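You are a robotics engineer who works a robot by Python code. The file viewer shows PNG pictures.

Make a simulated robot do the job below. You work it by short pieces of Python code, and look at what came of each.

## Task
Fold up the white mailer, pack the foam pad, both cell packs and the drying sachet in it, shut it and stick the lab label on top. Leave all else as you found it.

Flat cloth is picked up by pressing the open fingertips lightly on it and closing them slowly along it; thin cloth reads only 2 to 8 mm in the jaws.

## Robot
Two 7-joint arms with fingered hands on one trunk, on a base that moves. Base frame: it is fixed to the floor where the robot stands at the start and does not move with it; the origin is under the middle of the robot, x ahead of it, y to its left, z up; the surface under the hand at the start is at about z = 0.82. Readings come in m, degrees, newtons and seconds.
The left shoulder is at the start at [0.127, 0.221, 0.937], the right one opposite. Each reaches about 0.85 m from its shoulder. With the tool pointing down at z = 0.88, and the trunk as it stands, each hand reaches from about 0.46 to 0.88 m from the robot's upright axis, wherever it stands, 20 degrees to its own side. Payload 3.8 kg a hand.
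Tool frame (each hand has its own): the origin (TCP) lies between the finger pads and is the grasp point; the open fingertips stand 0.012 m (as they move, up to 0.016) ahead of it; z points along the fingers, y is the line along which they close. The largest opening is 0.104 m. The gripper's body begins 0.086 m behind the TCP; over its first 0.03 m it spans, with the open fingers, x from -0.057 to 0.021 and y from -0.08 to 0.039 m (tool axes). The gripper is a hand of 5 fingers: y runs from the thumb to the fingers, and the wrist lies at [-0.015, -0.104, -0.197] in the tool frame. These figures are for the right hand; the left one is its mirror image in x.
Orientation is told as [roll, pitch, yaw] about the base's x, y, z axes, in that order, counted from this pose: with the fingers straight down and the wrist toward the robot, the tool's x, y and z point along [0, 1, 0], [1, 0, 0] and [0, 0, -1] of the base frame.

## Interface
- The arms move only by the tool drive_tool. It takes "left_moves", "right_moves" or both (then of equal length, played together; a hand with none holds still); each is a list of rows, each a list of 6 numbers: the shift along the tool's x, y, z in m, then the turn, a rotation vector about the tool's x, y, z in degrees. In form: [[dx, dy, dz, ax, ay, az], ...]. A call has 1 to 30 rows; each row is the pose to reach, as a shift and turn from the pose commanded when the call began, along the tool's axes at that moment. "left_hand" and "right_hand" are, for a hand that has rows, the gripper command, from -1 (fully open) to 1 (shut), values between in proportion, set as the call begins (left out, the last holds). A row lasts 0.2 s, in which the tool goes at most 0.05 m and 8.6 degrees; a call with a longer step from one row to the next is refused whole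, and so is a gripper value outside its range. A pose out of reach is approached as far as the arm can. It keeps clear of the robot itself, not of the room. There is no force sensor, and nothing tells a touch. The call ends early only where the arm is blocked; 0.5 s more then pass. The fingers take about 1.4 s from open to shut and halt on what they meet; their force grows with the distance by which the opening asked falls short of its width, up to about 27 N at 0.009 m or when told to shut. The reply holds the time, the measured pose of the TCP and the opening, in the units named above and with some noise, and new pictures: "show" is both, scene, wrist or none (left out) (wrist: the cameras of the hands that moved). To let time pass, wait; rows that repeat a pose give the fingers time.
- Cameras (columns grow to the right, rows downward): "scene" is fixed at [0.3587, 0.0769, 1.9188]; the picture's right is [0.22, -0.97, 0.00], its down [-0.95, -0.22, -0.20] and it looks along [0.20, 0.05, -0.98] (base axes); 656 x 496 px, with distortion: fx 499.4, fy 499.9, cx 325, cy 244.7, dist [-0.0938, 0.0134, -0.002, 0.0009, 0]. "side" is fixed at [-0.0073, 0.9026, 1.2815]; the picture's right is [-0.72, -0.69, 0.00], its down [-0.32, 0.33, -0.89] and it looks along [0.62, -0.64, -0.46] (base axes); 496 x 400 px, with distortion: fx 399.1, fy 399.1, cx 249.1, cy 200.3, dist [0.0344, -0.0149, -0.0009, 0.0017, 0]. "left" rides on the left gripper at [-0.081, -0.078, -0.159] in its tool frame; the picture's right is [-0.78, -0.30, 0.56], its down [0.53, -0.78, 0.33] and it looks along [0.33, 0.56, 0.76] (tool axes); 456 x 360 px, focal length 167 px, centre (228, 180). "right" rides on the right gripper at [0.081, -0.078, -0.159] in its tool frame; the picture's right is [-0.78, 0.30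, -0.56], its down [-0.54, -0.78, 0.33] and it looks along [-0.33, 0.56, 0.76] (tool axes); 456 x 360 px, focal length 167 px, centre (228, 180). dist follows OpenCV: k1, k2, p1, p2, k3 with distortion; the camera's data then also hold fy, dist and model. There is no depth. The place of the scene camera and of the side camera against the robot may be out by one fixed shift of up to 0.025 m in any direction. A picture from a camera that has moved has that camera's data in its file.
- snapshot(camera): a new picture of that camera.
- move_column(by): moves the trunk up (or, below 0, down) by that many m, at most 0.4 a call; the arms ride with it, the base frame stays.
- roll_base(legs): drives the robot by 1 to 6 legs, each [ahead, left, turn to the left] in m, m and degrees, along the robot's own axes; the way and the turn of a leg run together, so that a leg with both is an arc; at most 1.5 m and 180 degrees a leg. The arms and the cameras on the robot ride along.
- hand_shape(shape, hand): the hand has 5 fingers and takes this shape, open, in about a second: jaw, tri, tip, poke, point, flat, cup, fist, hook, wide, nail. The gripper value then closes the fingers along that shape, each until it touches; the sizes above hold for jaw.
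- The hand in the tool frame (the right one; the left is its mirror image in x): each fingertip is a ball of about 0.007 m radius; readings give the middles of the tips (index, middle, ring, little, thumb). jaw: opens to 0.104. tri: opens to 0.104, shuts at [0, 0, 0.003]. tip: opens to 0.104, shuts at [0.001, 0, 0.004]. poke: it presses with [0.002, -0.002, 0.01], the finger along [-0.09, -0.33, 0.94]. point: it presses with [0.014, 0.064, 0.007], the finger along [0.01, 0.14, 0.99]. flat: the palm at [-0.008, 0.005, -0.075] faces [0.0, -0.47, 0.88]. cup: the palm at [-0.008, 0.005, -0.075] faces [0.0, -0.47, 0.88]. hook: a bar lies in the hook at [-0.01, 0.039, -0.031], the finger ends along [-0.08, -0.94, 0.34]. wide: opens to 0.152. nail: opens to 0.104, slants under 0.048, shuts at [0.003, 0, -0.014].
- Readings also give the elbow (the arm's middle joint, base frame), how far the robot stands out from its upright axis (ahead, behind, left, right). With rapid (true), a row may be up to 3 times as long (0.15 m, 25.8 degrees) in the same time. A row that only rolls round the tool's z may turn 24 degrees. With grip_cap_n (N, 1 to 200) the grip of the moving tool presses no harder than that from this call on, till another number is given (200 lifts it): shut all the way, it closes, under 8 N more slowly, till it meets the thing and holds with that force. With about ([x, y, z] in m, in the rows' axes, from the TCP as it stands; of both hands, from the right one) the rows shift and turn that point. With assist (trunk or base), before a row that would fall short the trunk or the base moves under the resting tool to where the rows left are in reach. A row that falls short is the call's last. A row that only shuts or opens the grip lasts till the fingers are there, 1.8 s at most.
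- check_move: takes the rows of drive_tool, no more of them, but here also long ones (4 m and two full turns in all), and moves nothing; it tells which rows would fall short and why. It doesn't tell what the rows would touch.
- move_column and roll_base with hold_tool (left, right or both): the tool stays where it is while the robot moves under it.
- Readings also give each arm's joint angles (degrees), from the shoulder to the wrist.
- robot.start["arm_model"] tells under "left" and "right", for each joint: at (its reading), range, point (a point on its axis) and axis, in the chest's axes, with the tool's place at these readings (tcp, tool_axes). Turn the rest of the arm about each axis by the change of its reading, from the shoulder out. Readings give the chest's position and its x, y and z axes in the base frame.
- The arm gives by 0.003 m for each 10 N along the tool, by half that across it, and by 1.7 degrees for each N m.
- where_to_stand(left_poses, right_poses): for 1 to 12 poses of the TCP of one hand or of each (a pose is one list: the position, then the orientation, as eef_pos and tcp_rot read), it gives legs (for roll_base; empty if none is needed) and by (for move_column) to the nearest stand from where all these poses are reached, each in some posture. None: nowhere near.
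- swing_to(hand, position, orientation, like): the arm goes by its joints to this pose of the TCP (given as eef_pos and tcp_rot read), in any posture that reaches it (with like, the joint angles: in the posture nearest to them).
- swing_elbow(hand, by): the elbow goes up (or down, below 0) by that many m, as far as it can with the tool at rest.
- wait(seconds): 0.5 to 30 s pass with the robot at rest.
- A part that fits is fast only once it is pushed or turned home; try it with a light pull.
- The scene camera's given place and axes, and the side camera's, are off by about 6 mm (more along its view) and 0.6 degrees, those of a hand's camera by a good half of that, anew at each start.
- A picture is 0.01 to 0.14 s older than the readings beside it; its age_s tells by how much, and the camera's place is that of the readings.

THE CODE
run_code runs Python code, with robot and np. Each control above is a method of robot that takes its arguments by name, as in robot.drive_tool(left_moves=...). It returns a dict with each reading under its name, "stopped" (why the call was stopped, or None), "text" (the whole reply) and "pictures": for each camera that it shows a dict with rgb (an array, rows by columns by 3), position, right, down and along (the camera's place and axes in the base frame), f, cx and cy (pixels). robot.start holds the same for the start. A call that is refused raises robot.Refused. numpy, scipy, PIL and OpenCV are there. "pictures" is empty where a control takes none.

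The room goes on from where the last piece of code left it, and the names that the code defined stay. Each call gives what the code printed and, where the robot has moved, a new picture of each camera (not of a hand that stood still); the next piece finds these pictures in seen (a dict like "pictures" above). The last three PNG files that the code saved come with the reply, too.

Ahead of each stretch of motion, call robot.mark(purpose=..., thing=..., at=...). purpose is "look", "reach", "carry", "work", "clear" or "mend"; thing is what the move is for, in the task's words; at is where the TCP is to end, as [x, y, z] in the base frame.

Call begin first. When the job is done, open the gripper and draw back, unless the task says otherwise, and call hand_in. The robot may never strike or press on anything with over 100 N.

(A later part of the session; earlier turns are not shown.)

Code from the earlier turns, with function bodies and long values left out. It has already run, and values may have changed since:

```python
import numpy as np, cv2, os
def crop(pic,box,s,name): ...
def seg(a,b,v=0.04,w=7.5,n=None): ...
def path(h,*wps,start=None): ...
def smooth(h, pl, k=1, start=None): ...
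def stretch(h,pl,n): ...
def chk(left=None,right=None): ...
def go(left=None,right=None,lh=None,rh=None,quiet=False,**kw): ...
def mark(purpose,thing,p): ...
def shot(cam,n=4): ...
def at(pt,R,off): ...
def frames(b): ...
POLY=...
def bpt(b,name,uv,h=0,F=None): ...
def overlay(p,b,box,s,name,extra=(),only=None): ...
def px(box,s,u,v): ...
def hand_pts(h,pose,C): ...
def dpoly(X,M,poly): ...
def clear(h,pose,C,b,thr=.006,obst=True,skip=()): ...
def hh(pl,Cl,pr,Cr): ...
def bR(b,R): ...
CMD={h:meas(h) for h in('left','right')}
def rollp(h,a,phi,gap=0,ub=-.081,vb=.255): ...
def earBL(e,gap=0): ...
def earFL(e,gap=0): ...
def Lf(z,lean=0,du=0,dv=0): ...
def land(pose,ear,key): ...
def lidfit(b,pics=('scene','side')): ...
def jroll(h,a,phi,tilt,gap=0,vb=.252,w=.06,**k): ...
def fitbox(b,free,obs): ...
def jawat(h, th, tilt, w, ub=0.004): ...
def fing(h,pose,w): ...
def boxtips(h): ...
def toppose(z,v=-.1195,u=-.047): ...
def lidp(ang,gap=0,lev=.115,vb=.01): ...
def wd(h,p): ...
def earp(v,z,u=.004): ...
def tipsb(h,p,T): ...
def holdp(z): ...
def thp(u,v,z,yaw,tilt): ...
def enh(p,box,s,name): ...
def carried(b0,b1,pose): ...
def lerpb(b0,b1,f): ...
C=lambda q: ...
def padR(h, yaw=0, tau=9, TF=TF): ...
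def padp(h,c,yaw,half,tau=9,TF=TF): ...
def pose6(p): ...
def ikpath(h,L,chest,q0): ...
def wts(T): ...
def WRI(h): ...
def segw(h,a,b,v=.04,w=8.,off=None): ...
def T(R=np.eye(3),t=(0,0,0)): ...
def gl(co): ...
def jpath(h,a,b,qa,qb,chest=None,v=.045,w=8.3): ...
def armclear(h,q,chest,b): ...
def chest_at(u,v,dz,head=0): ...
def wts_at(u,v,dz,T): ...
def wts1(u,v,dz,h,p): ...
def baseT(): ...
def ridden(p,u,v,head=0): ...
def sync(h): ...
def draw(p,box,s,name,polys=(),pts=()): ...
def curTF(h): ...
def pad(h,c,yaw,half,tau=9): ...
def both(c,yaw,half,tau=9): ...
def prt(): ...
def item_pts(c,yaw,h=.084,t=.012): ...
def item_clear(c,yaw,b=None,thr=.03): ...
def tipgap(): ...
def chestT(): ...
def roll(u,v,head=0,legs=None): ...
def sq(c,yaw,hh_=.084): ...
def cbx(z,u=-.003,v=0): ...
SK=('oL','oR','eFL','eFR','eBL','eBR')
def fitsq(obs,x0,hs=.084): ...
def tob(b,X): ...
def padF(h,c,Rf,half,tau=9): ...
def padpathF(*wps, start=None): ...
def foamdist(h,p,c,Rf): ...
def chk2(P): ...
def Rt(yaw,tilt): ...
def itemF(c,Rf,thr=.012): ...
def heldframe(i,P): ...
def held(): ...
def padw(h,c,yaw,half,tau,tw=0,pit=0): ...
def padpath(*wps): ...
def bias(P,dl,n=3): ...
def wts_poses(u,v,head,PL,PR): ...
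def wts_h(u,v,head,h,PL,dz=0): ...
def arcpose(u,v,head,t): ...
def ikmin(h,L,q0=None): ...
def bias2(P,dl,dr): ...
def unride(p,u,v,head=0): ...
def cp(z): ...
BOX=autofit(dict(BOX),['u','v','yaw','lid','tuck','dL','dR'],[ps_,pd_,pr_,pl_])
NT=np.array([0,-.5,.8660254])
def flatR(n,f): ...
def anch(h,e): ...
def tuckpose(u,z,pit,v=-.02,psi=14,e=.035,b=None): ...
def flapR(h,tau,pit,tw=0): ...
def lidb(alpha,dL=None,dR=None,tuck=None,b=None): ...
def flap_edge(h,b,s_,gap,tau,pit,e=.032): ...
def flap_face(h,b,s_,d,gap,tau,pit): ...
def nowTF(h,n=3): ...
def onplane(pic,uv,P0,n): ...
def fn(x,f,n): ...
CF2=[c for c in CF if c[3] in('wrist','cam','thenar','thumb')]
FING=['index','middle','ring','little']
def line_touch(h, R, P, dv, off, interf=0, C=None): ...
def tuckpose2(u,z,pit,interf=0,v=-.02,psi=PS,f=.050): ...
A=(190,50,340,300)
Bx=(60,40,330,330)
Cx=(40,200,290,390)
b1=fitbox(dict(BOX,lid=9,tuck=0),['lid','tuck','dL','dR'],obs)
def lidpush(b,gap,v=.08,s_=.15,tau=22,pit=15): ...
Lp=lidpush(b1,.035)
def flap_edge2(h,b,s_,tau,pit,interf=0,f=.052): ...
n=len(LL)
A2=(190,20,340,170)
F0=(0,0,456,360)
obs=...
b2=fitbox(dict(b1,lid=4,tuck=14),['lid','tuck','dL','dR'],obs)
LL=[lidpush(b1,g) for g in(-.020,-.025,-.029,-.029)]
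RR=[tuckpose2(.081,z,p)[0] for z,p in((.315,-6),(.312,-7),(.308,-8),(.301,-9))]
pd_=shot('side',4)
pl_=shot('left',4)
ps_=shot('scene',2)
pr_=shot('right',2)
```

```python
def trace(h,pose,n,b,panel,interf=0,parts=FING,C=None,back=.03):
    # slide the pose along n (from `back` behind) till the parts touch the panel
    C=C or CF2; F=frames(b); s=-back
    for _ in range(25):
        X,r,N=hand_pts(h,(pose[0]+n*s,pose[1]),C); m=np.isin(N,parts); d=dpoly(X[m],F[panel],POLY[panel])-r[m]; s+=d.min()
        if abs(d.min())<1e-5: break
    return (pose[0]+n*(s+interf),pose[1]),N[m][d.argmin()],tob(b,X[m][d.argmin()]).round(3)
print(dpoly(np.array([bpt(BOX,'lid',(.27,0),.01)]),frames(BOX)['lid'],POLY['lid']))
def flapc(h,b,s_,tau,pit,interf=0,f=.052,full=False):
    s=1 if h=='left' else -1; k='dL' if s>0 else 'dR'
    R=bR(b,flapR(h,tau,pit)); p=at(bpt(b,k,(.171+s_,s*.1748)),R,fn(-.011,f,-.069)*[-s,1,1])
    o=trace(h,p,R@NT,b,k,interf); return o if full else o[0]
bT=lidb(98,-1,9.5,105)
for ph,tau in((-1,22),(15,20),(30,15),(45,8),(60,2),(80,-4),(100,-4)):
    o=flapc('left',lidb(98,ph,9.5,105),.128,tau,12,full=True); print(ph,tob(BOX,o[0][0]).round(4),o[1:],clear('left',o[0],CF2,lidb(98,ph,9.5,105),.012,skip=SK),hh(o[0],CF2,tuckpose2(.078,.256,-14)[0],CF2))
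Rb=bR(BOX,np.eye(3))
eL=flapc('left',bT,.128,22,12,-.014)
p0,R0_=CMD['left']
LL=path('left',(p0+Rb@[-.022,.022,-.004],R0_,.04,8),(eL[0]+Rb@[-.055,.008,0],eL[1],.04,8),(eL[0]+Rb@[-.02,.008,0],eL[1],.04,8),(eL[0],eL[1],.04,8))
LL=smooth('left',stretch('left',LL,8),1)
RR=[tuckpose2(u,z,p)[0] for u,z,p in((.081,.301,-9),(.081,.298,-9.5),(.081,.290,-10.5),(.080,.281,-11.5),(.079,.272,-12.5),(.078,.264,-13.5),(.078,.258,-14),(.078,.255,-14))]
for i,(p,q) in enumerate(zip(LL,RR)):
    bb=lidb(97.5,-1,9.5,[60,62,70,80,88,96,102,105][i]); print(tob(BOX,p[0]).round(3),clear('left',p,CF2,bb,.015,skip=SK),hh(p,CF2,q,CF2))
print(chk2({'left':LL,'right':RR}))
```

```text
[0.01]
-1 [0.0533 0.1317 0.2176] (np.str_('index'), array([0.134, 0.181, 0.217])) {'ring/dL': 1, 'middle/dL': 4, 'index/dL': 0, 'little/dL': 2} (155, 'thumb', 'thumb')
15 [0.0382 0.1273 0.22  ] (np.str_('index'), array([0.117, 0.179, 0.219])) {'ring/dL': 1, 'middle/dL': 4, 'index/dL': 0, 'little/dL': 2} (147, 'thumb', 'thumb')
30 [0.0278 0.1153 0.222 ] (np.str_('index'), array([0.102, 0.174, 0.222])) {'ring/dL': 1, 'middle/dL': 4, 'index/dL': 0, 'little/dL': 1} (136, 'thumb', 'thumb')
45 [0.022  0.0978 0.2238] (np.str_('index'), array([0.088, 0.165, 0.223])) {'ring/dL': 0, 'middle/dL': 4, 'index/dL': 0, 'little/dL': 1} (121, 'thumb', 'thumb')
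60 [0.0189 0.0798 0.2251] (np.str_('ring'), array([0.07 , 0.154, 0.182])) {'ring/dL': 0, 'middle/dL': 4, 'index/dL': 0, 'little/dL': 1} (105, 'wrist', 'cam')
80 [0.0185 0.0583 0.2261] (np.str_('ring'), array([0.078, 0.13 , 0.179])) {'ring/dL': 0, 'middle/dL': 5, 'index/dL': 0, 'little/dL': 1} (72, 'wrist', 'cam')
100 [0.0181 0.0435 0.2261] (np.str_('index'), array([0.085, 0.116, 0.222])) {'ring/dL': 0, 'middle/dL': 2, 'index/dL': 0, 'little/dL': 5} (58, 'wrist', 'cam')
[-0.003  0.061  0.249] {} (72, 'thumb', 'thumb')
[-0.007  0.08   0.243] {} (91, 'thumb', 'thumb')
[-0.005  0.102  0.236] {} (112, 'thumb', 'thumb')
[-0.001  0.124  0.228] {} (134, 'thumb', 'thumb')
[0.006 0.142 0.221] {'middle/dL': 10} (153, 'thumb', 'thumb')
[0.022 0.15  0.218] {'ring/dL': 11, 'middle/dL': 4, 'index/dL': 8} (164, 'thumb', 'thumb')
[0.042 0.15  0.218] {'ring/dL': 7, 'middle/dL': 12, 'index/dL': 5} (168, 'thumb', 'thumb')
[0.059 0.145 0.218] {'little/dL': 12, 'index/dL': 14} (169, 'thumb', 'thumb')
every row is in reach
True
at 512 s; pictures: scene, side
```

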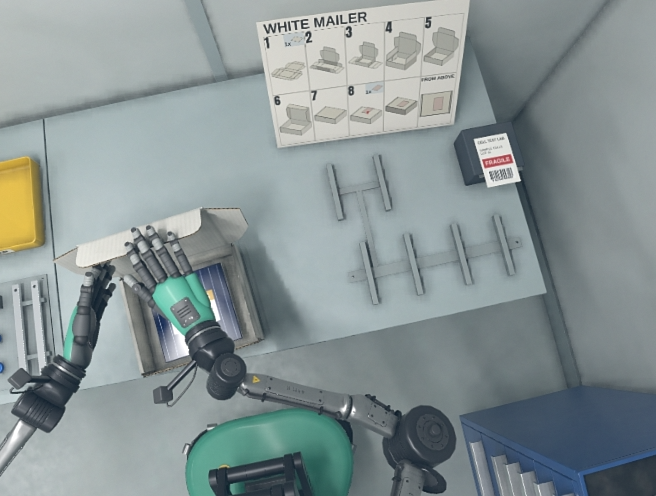

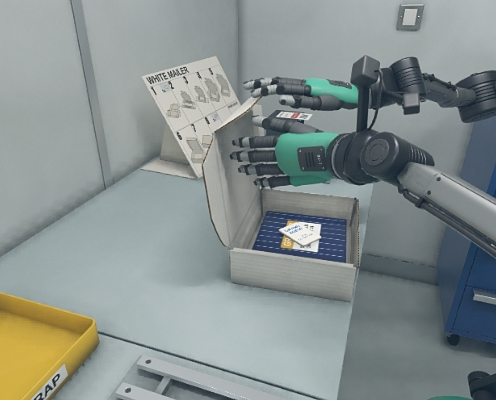

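```python
LL=path('left',(p0+Rb@[-.022,.022,-.004],R0_,.04,8),(eL[0]+Rb@[-.055,.016,0],eL[1],.04,8),(eL[0]+Rb@[-.02,.018,0],eL[1],.04,8),(eL[0]+Rb@[0,.003,0],eL[1],.04,8))
LL=smooth('left',stretch('left',LL,8),1)
print([min(list(clear('left',p,CF2,lidb(97.5,-1,9.5,60),.03,skip=SK+('tuck',)).values())+[30]) for p in LL])
mark('work','white mailer lid tuck',RR[-1][0])
go(left=LL,right=RR); prt()
pd_=shot('side',4); pl_=shot('left',4); ps_=shot('scene',4); pr_=shot('right',4)
overlay(pd_,bT,A,4,'a.png',only=('lid','tuck','dL','dR')); overlay(pl_,bT,F0,2.2,'b.png',only=('lid','tuck','dL','dR')); overlay(ps_,bT,(20,180,290,390),4,'c.png'); print(boxtips('right'),boxtips('left'))
```

```text
[22, 26, 23, 18, 13, 12, 11, 15]
t 514.0
left at [-0.0306  0.1695  1.0386] off mm [-0.8 -0.2 -0.5] deg [ 0.1 -0.2  0.1] w 0.0961 q [63.9, 67.3, -82.3, 100.1, -146.0, -8.1, -45.7] elb [-0.45  0.49  1.17]
   tips tool [-0.0124, 0.0959, -0.0242] [-0.0415, 0.057, -0.0466] W [[0.0577, 0.2156, 1.0363], [0.0212, 0.2261, 1.074]]
right at [-0.0268 -0.002   1.004 ] off mm [ 0.3 -0.2  3.1] deg [-0.1 -0.7  0.1] w 0.096 q [40.0, 34.2, -57.2, 109.7, -15.8, -42.4, 60.4] elb [-0.41 -0.36  1.04]
   tips tool [0.0128, 0.0957, -0.0245] [0.0413, 0.0556, -0.0475] W [[0.0146, 0.0344, 1.087], [-0.0372, 0.0439, 1.0736]]
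left [[0.0577, 0.2156, 1.0363], [0.0644, 0.2162, 1.0123], [0.0491, 0.2185, 0.9911], [0.0231, 0.2275, 0.9753]] 
    defl [[1.4, 0.9, -1.2], [1.2, 0.4, -0.7], [-1.2, -0.1, -1.7], [0.2, 1.6, -2.2]]
right [[0.0146, 0.0344, 1.087], [0.0322, 0.017, 1.0928], [0.0316, -0.0069, 1.0908], [0.0187, -0.0373, 1.083]] 
    defl [[1.8, 0.7, -1.5], [0.8, -0.4, -0.5], [0.5, 0.2, -1.8], [-0.1, -1.5, 1.5]]
[[ 0.0893  0.0086  0.2655]
 [ 0.1051 -0.0105  0.2713]
 [ 0.1021 -0.0342  0.2693]
 [ 0.0862 -0.0632  0.2615]
 [ 0.0387  0.0232  0.2521]] [[0.1502 0.1846 0.2148]
 [0.1569 0.1845 0.1908]
 [0.1419 0.1883 0.1696]
 [0.117  0.1998 0.1538]
 [0.115  0.1986 0.2525]]
at 514 s; pictures: scene, right, left, side, a.png, b.png, c.png
```

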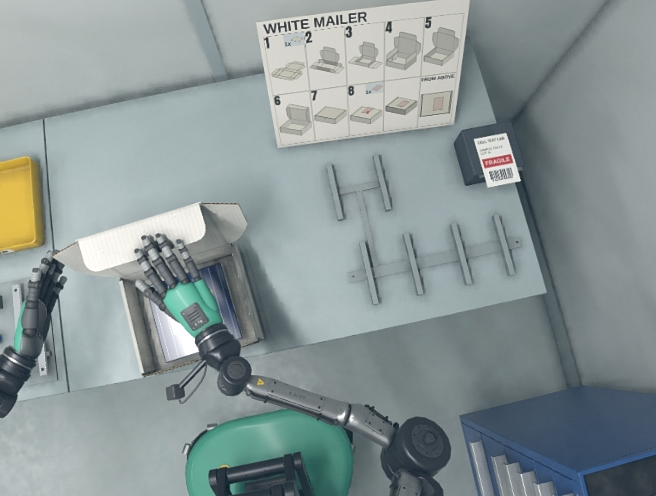

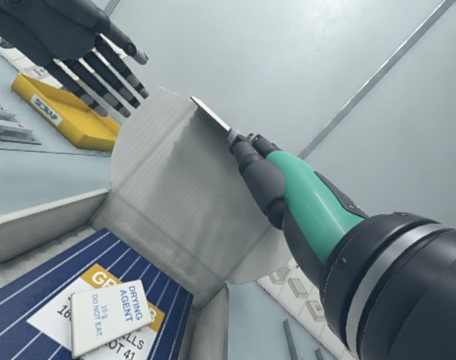

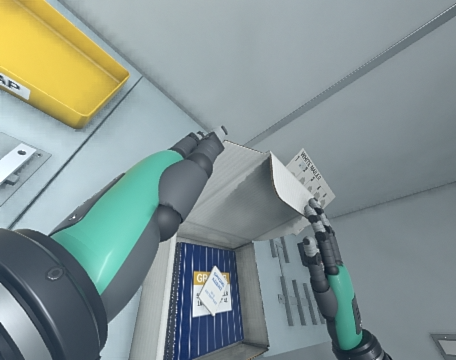

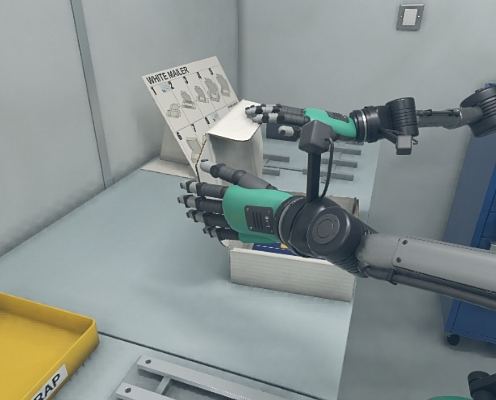

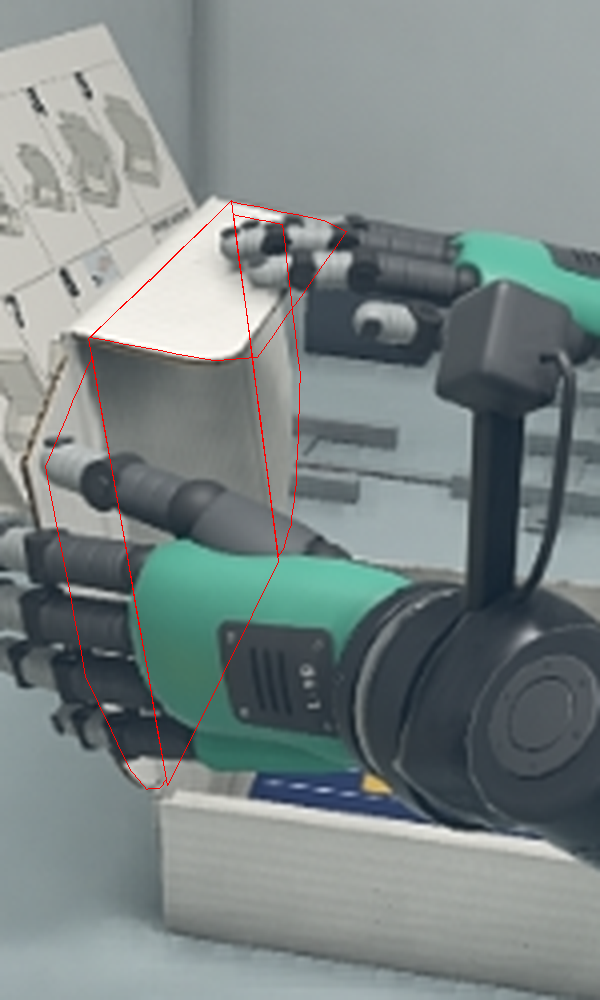

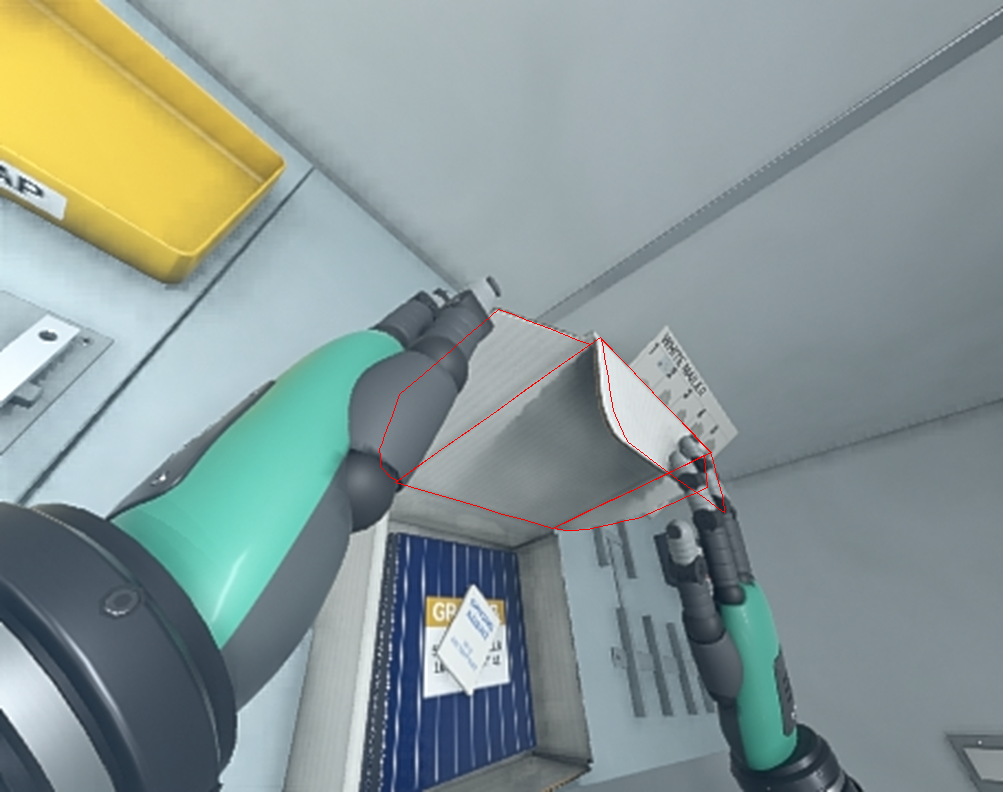

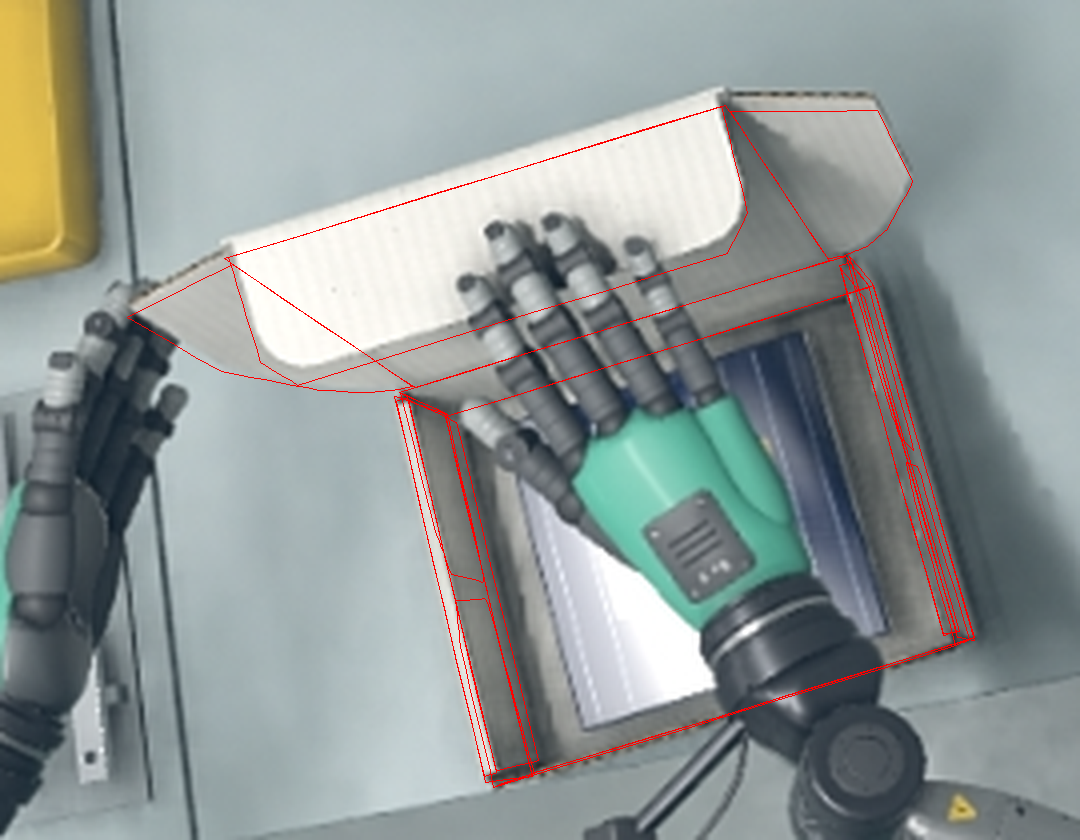

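```python
LL=[flapc('left',lidb(al,ph,9.5,105),.128,tau,12,it) for al,ph,tau,it in((100,-1,22,-.006),(99.5,-1,22,0),(99,7,22,.001),(98.5,17,20,.0015),(98.5,28,16,.002),(98.5,39,12,.002),(98.5,50,8,.002))]
RR=[CMD['right']]*len(LL)
print(chk2({'left':LL,'right':RR}))
fut=LL+[flapc('left',lidb(95,ph,ph,55),.135,tau,12) for ph,tau in((70,4),(100,0))]+[flap_face('left',lidb(al,100,100,55),.145,.036,0,2,pit) for al,pit in((70,12),(50,8),(38,4))]
chk(left=fut)
mark('work','white mailer left dust flap',LL[-1][0])
go(left=LL); prt()
pd_=shot('side',4); pl_=shot('left',4); ps_=shot('scene',4); pr_=shot('right',4)
bb=lidb(98.5,50,9.5,105); C2=(20,180,290,390)
overlay(pr_,bb,Bx,3.5,'a.png',only=('lid','tuck','dL','dR')); overlay(pl_,bb,F0,2.2,'b.png',only=('lid','tuck','dL','dR')); overlay(ps_,bb,C2,4,'c.png'); print(boxtips('right'),boxtips('left'))
```

```text
every row is in reach
True
left every row is in reach
left fingertips at the last pose, as now bent (base frame): [[0.27, 0.445, 0.975], [0.277, 0.45, 0.952], [0.267, 0.444, 0.93], [0.244, 0.432, 0.91], [0.231, 0.424, 1.007]]
t 516.2
left at [-0.0628  0.1113  1.0466] off mm [0.5 0.8 0.6] deg [0.3 0.4 0.2] w 0.0961 q [9.9, 39.1, -21.0, 119.3, -158.8, 28.9, -66.4] elb [-0.52  0.41  1.  ]
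   tips tool [-0.0121, 0.0949, -0.0246] [-0.0415, 0.057, -0.0466] W [[0.0106, 0.1774, 1.0437], [-0.0259, 0.1787, 1.0818]]
left [[0.0106, 0.1774, 1.0437], [0.0175, 0.1786, 1.0189], [0.0039, 0.1782, 1.0001], [-0.0261, 0.1789, 0.9831]] 
    defl [[1.1, -0.1, -1.6], [0.3, -0.2, 0.2], [0.6, 1.0, -1.0], [0.0, 0.1, -0.9]]
right [[0.0139, 0.0346, 1.0891], [0.0313, 0.0177, 1.0928], [0.0321, -0.0071, 1.0917], [0.0174, -0.0361, 1.0879]] 
    defl [[1.1, 2.1, -3.0], [0.8, -0.4, -0.5], [-0.9, 1.4, -1.8], [0.2, 1.8, -2.3]]
[[ 0.0886  0.0088  0.2676]
 [ 0.1043 -0.0097  0.2713]
 [ 0.1025 -0.0345  0.2702]
 [ 0.0851 -0.0619  0.2664]
 [ 0.0379  0.0239  0.2521]] [[0.0995 0.1513 0.2222]
 [0.1065 0.1518 0.1974]
 [0.0929 0.1527 0.1786]
 [0.0632 0.1564 0.1616]
 [0.0634 0.1562 0.2603]]
at 516 s; pictures: scene, left, side, a.png, b.png, c.png
```

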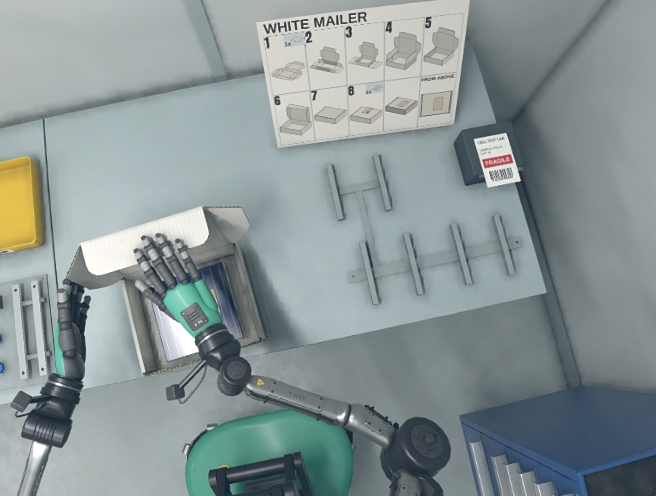

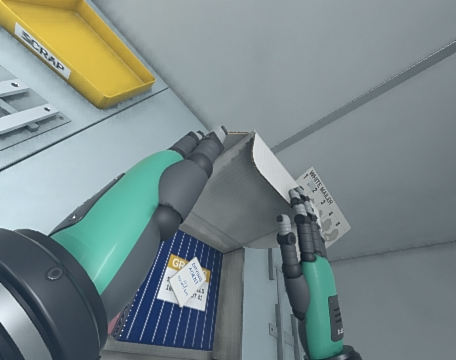

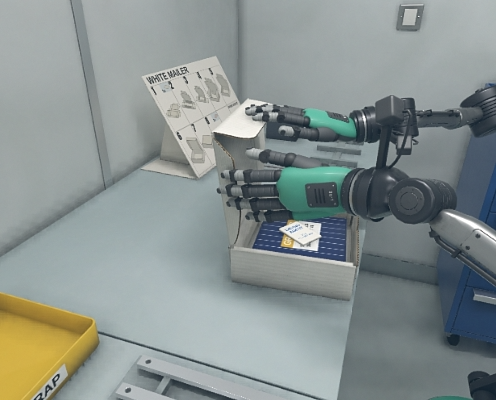

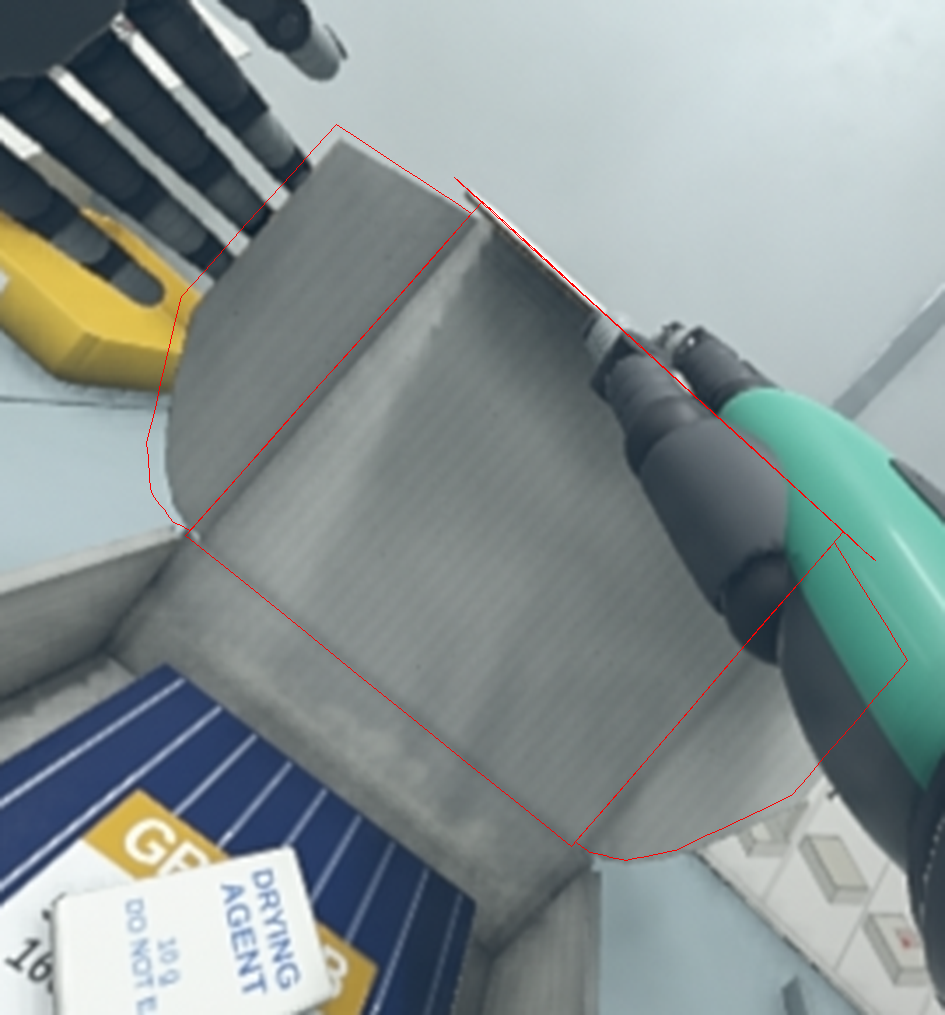

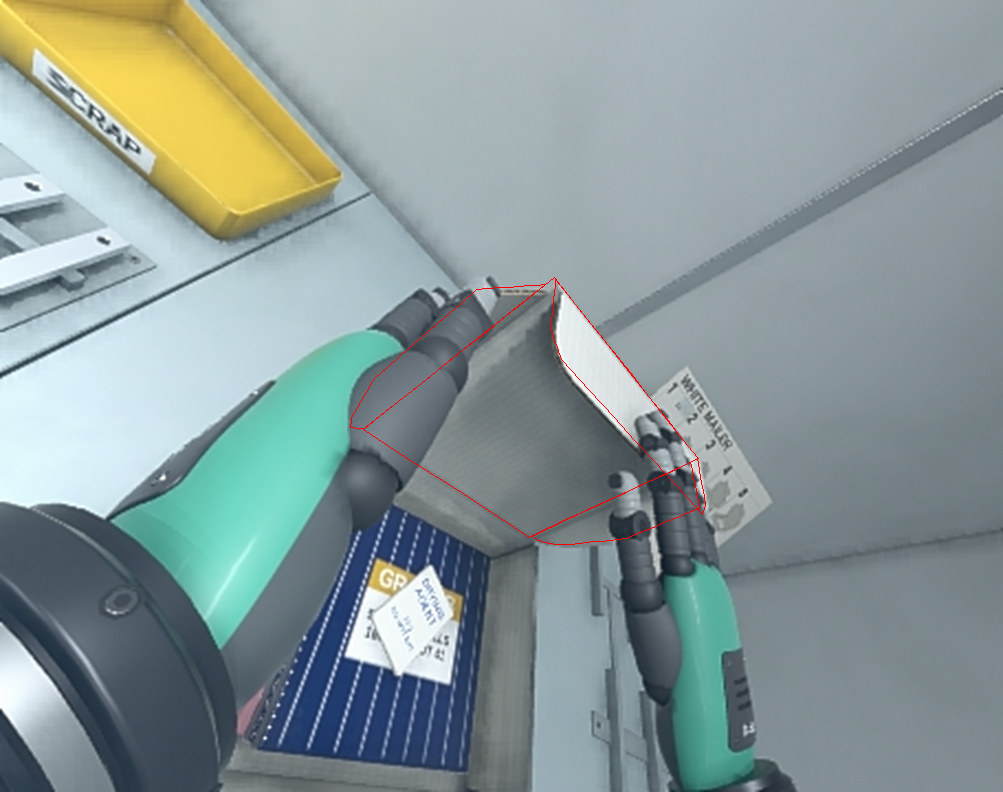

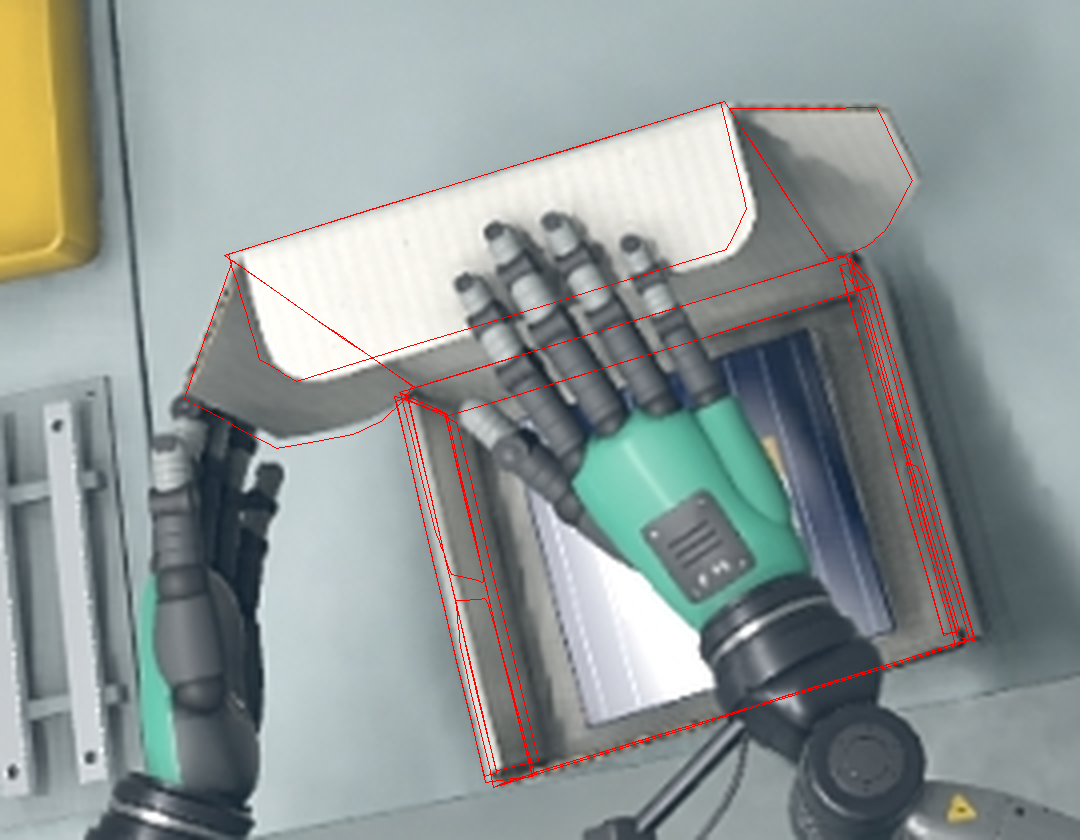

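```python
import cv2
def shiftfit(pa,pb,box):
    a=pa['rgb'][box[1]:box[3],box[0]:box[2]].mean(2).astype('float32'); b=pb['rgb'][box[1]:box[3],box[0]:box[2]].mean(2).astype('float32')
    M=np.eye(2,3,dtype='float32'); cc,M=cv2.findTransformECC(a,b,M,cv2.MOTION_TRANSLATION,(3,200,1e-6),None,1); return M[:,2],cc
crop(ps_,(110,270,190,390),9,'a.png'); crop(ps_,(200,195,290,360),7,'b.png'); overlay(pd_,bb,(200,170,380,320),6,'c.png')
```

```text
at 516 s; pictures: a.png, b.png, c.png
```

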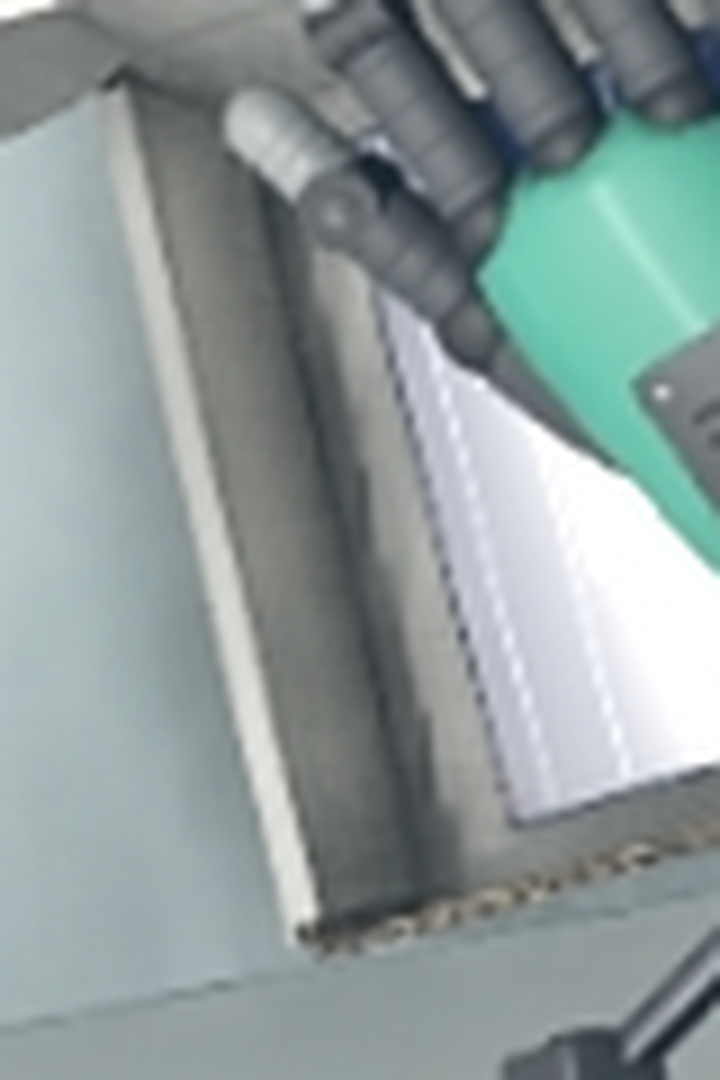

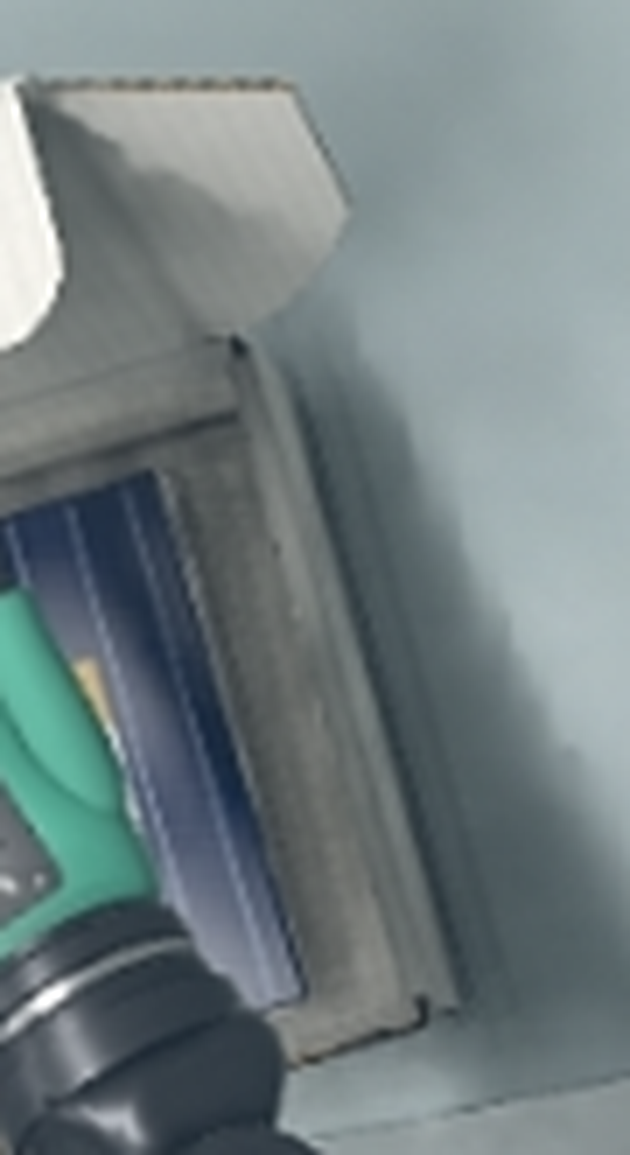

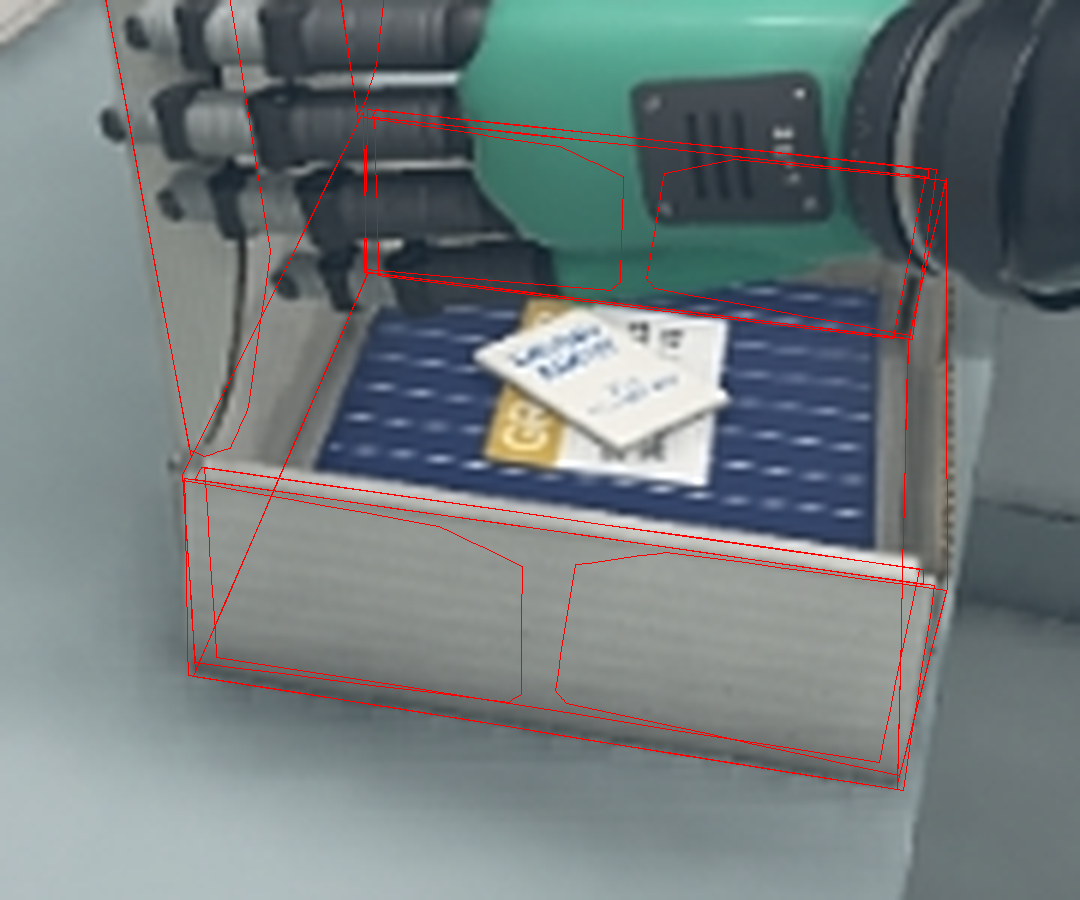

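```python
BOX=dict(BOX,v=BOX['v']-.003,u=BOX['u']+.0005)
overlay(ps_,lidb(97.5,47,9.5,105),C2,4,'c.png')
Rb=bR(BOX,np.eye(3))
bS=lidb(96,30,9.5,55)
eR=flapc('right',bS,.128,20,12,-.012)
up=[tuckpose2(u,z,p)[0] for u,z,p in((.079,.272,-12),(.080,.293,-9),(.078,.318,-5))]
mid=seg(up[-1],eR,n=10)[5]
RR=up+path('right',(mid[0]+Rb@[-.015,-.035,.05],mid[1],.04,8),(eR[0]+Rb@[0,-.003,0],eR[1],.04,8),start=up[-1])
RR=smooth('right',RR,1)
for p in RR: print(tob(BOX,p[0]).round(3),clear('right',p,CF2,bS,.02,skip=SK))
LL=stretch('left',[flapc('left',lidb(97,ph,9.5,105),.128,tau,12,.001) for ph,tau in((42,10),(33,12))],3); LL+=[LL[-1]]*(len(RR)-3)
print(chk2({'left':LL,'right':RR})); print(ikmin('right',RR)[-1])
futR=RR+[flapc('right',lidb(95,ph,ph,55),.135,tau,12) for ph,tau in((30,14),(70,4),(100,0))]+[flap_face('right',lidb(al,100,100,55),.145,.036,0,2,pit) for al,pit in((70,12),(50,8),(38,4))]
chk(right=futR)
```

```text
[ 0.042 -0.022  0.199] {'ring/lid': 17, 'middle/lid': 17, 'ring/tuck': -4, 'middle/tuck': -7, 'index/tuck': 7, 'little/tuck': 10}
[ 0.039 -0.023  0.222] {'ring/tuck': -8, 'middle/tuck': -8, 'index/tuck': -7, 'little/tuck': -6}
[ 0.034 -0.027  0.243] {'ring/tuck': 7, 'middle/tuck': 9, 'index/tuck': 5, 'little/tuck': 1}
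[ 0.032 -0.038  0.253] {'ring/tuck': 13, 'middle/tuck': 17, 'index/tuck': 14, 'little/tuck': 4}
[ 0.03  -0.053  0.258] {'ring/tuck': 11, 'middle/tuck': 18, 'index/tuck': 18, 'little/tuck': 3}
[ 0.029 -0.068  0.263] {'ring/tuck': 13, 'middle/tuck': 17, 'little/tuck': 13}
[ 0.028 -0.083  0.267] {'ring/tuck': 19}
[ 0.027 -0.098  0.272] {}
[ 0.025 -0.113  0.276] {}
[ 0.025 -0.125  0.277] {}
[ 0.028 -0.131  0.269] {'ring/dR': 17}
[ 0.032 -0.133  0.256] {'ring/dR': 6, 'middle/dR': 17}
[ 0.036 -0.136  0.244] {'ring/dR': 9, 'middle/dR': 9, 'index/dR': 12}
[ 0.039 -0.139  0.232] {'ring/dR': 12, 'middle/dR': 14, 'index/dR': 7, 'little/dR': 17}
[ 0.043 -0.142  0.219] {'thumb/dR': 18, 'middle/dR': 17, 'index/dR': 14, 'little/dR': 12, 'ring/dR': 14}
every row is in reach
True
([33, 46, -32, 89, 113, -32, 32], array([-0.448, -0.41 ,  1.06 ]))
right every row is in reach
right fingertips at the last pose, as now bent (base frame): [[0.389, 0.243, 0.975], [0.396, 0.248, 0.952], [0.387, 0.243, 0.93], [0.366, 0.228, 0.91], [0.351, 0.221, 1.007]]
at 516 s; pictures: scene, side, c.png
```

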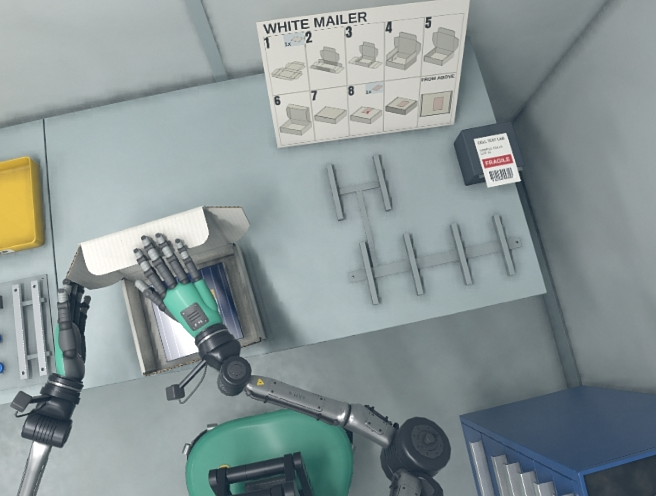

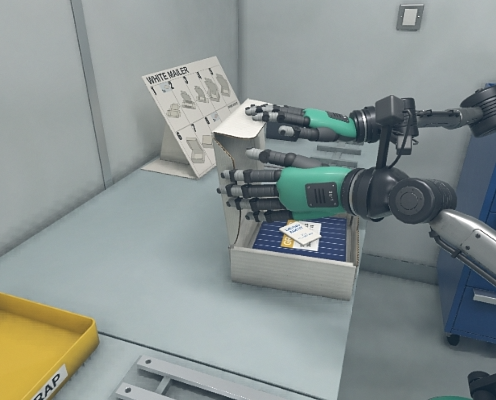

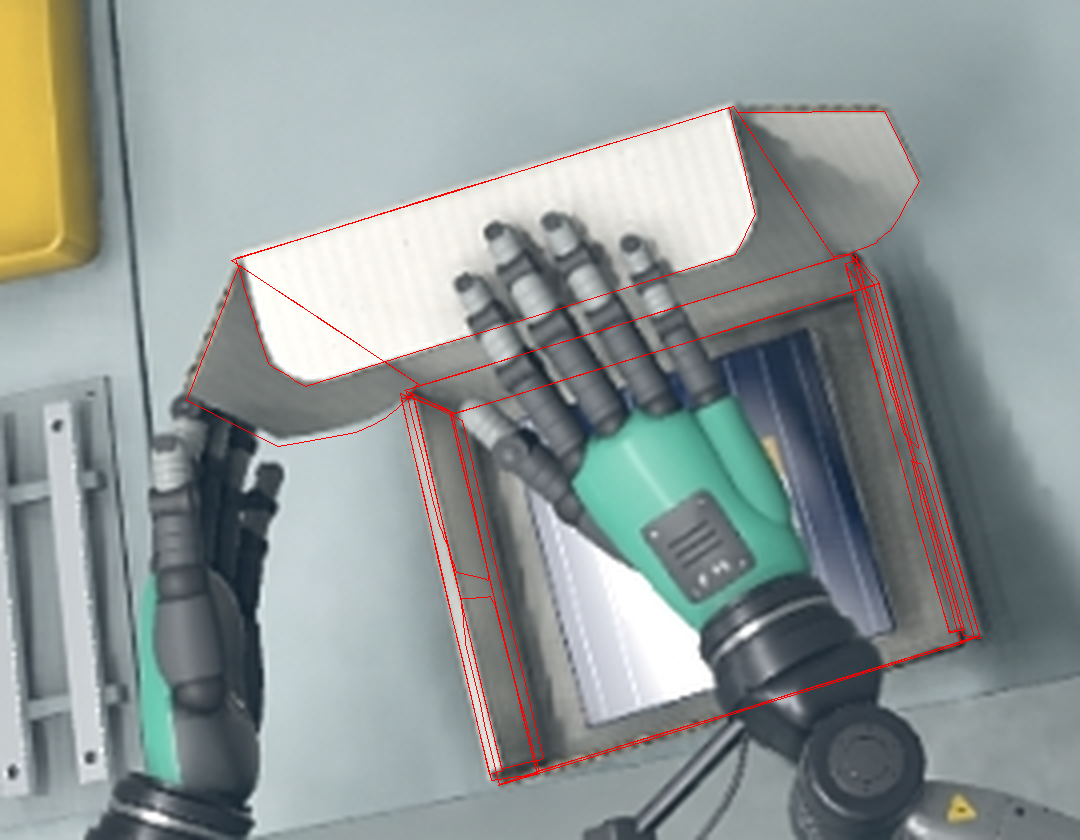

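```python
up=[tuckpose2(u,z,p)[0] for u,z,p in((.079,.268,-12),(.080,.287,-9),(.079,.311,-6),(.074,.336,-4))]
mid=seg(up[-1],eR,n=10)[5]
RR=up+path('right',(mid[0]+Rb@[-.012,-.047,.05],mid[1],.04,8.3),(eR[0]+Rb@[0,-.004,0],eR[1],.04,8.3),start=up[-1])
RR=smooth('right',RR,1)
print([min(list(clear('right',p,CF2,bS,.03,skip=SK).values())+[30]) for p in RR])
LL=stretch('left',[flapc('left',lidb(97,ph,9.5,105),.128,tau,12,.001) for ph,tau in((42,10),(33,12))],3); LL+=[LL[-1]]*(len(RR)-3)
print(chk2({'left':LL,'right':RR}))
mark('reach','white mailer right dust flap',RR[-1][0])
go(left=LL,right=RR); prt()
pd_=shot('side',4); pl_=shot('left',4); ps_=shot('scene',4); pr_=shot('right',4)
on=('lid','tuck','dL','dR')
overlay(pd_,bS,A,4,'a.png',only=on); overlay(pr_,bS,F0,2.2,'b.png',only=on); overlay(ps_,bS,C2,4,'c.png'); print(boxtips('right'),boxtips('left'))
```

```text
[-6, -9, 1, 16, 18, 16, 23, 29, 30, 30, 30, 27, 13, 13, 9, 13]
every row is in reach
True
t 520.0
left at [-0.0575  0.1261  1.0433] off mm [ 1.1  1.3 -0.3] deg [0.1 0.1 0.4] w 0.0001 q [12.1, 45.0, -22.1, 116.1, -146.1, 23.0, -73.4] elb [-0.51  0.43  1.02]
   tips tool [-0.0119, 0.0978, -0.0254] [-0.0415, 0.057, -0.0466] W [[0.0223, 0.1892, 1.04], [-0.0164, 0.1911, 1.0785]]
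right at [-0.0147 -0.1224  1.0397] off mm [ 0.9  1.7 -1.2] deg [0.2 0.  0.1] w 0.0001 q [31.1, 43.4, -28.5, 89.3, 109.3, -34.0, 33.8] elb [-0.45 -0.4   1.05]
   tips tool [0.011, 0.0967, -0.0237] [0.0413, 0.0556, -0.0475] W [[0.0807, -0.1528, 1.0354], [0.0445, -0.1705, 1.0749]]
left [[0.0223, 0.1892, 1.04], [0.0272, 0.188, 1.0158], [0.0138, 0.1891, 0.996], [-0.0161, 0.191, 0.9798]] 
    defl [[0.9, 2.8, -2.4], [0.3, -0.2, 0.2], [-0.4, 1.6, -1.5], [0.0, 0.1, -0.9]]
right [[0.0807, -0.1528, 1.0354], [0.0858, -0.1522, 1.0127], [0.0729, -0.1567, 0.9917], [0.0477, -0.1696, 0.9764]] 
    defl [[0.0, 1.7, -0.7], [0.8, -0.4, -0.5], [-1.0, 0.8, -1.1], [0.6, 1.4, -1.5]]
[[ 0.1362 -0.1812  0.2139]
 [ 0.1414 -0.1811  0.1912]
 [ 0.1281 -0.1843  0.1702]
 [ 0.1017 -0.1947  0.1549]
 [ 0.0985 -0.1952  0.2534]] [[0.1122 0.1649 0.2185]
 [0.1169 0.1632 0.1943]
 [0.1037 0.1656 0.1745]
 [0.0741 0.1705 0.1583]
 [0.0738 0.1706 0.257 ]]
at 520 s; pictures: scene, right, left, side, a.png, b.png, c.png
```

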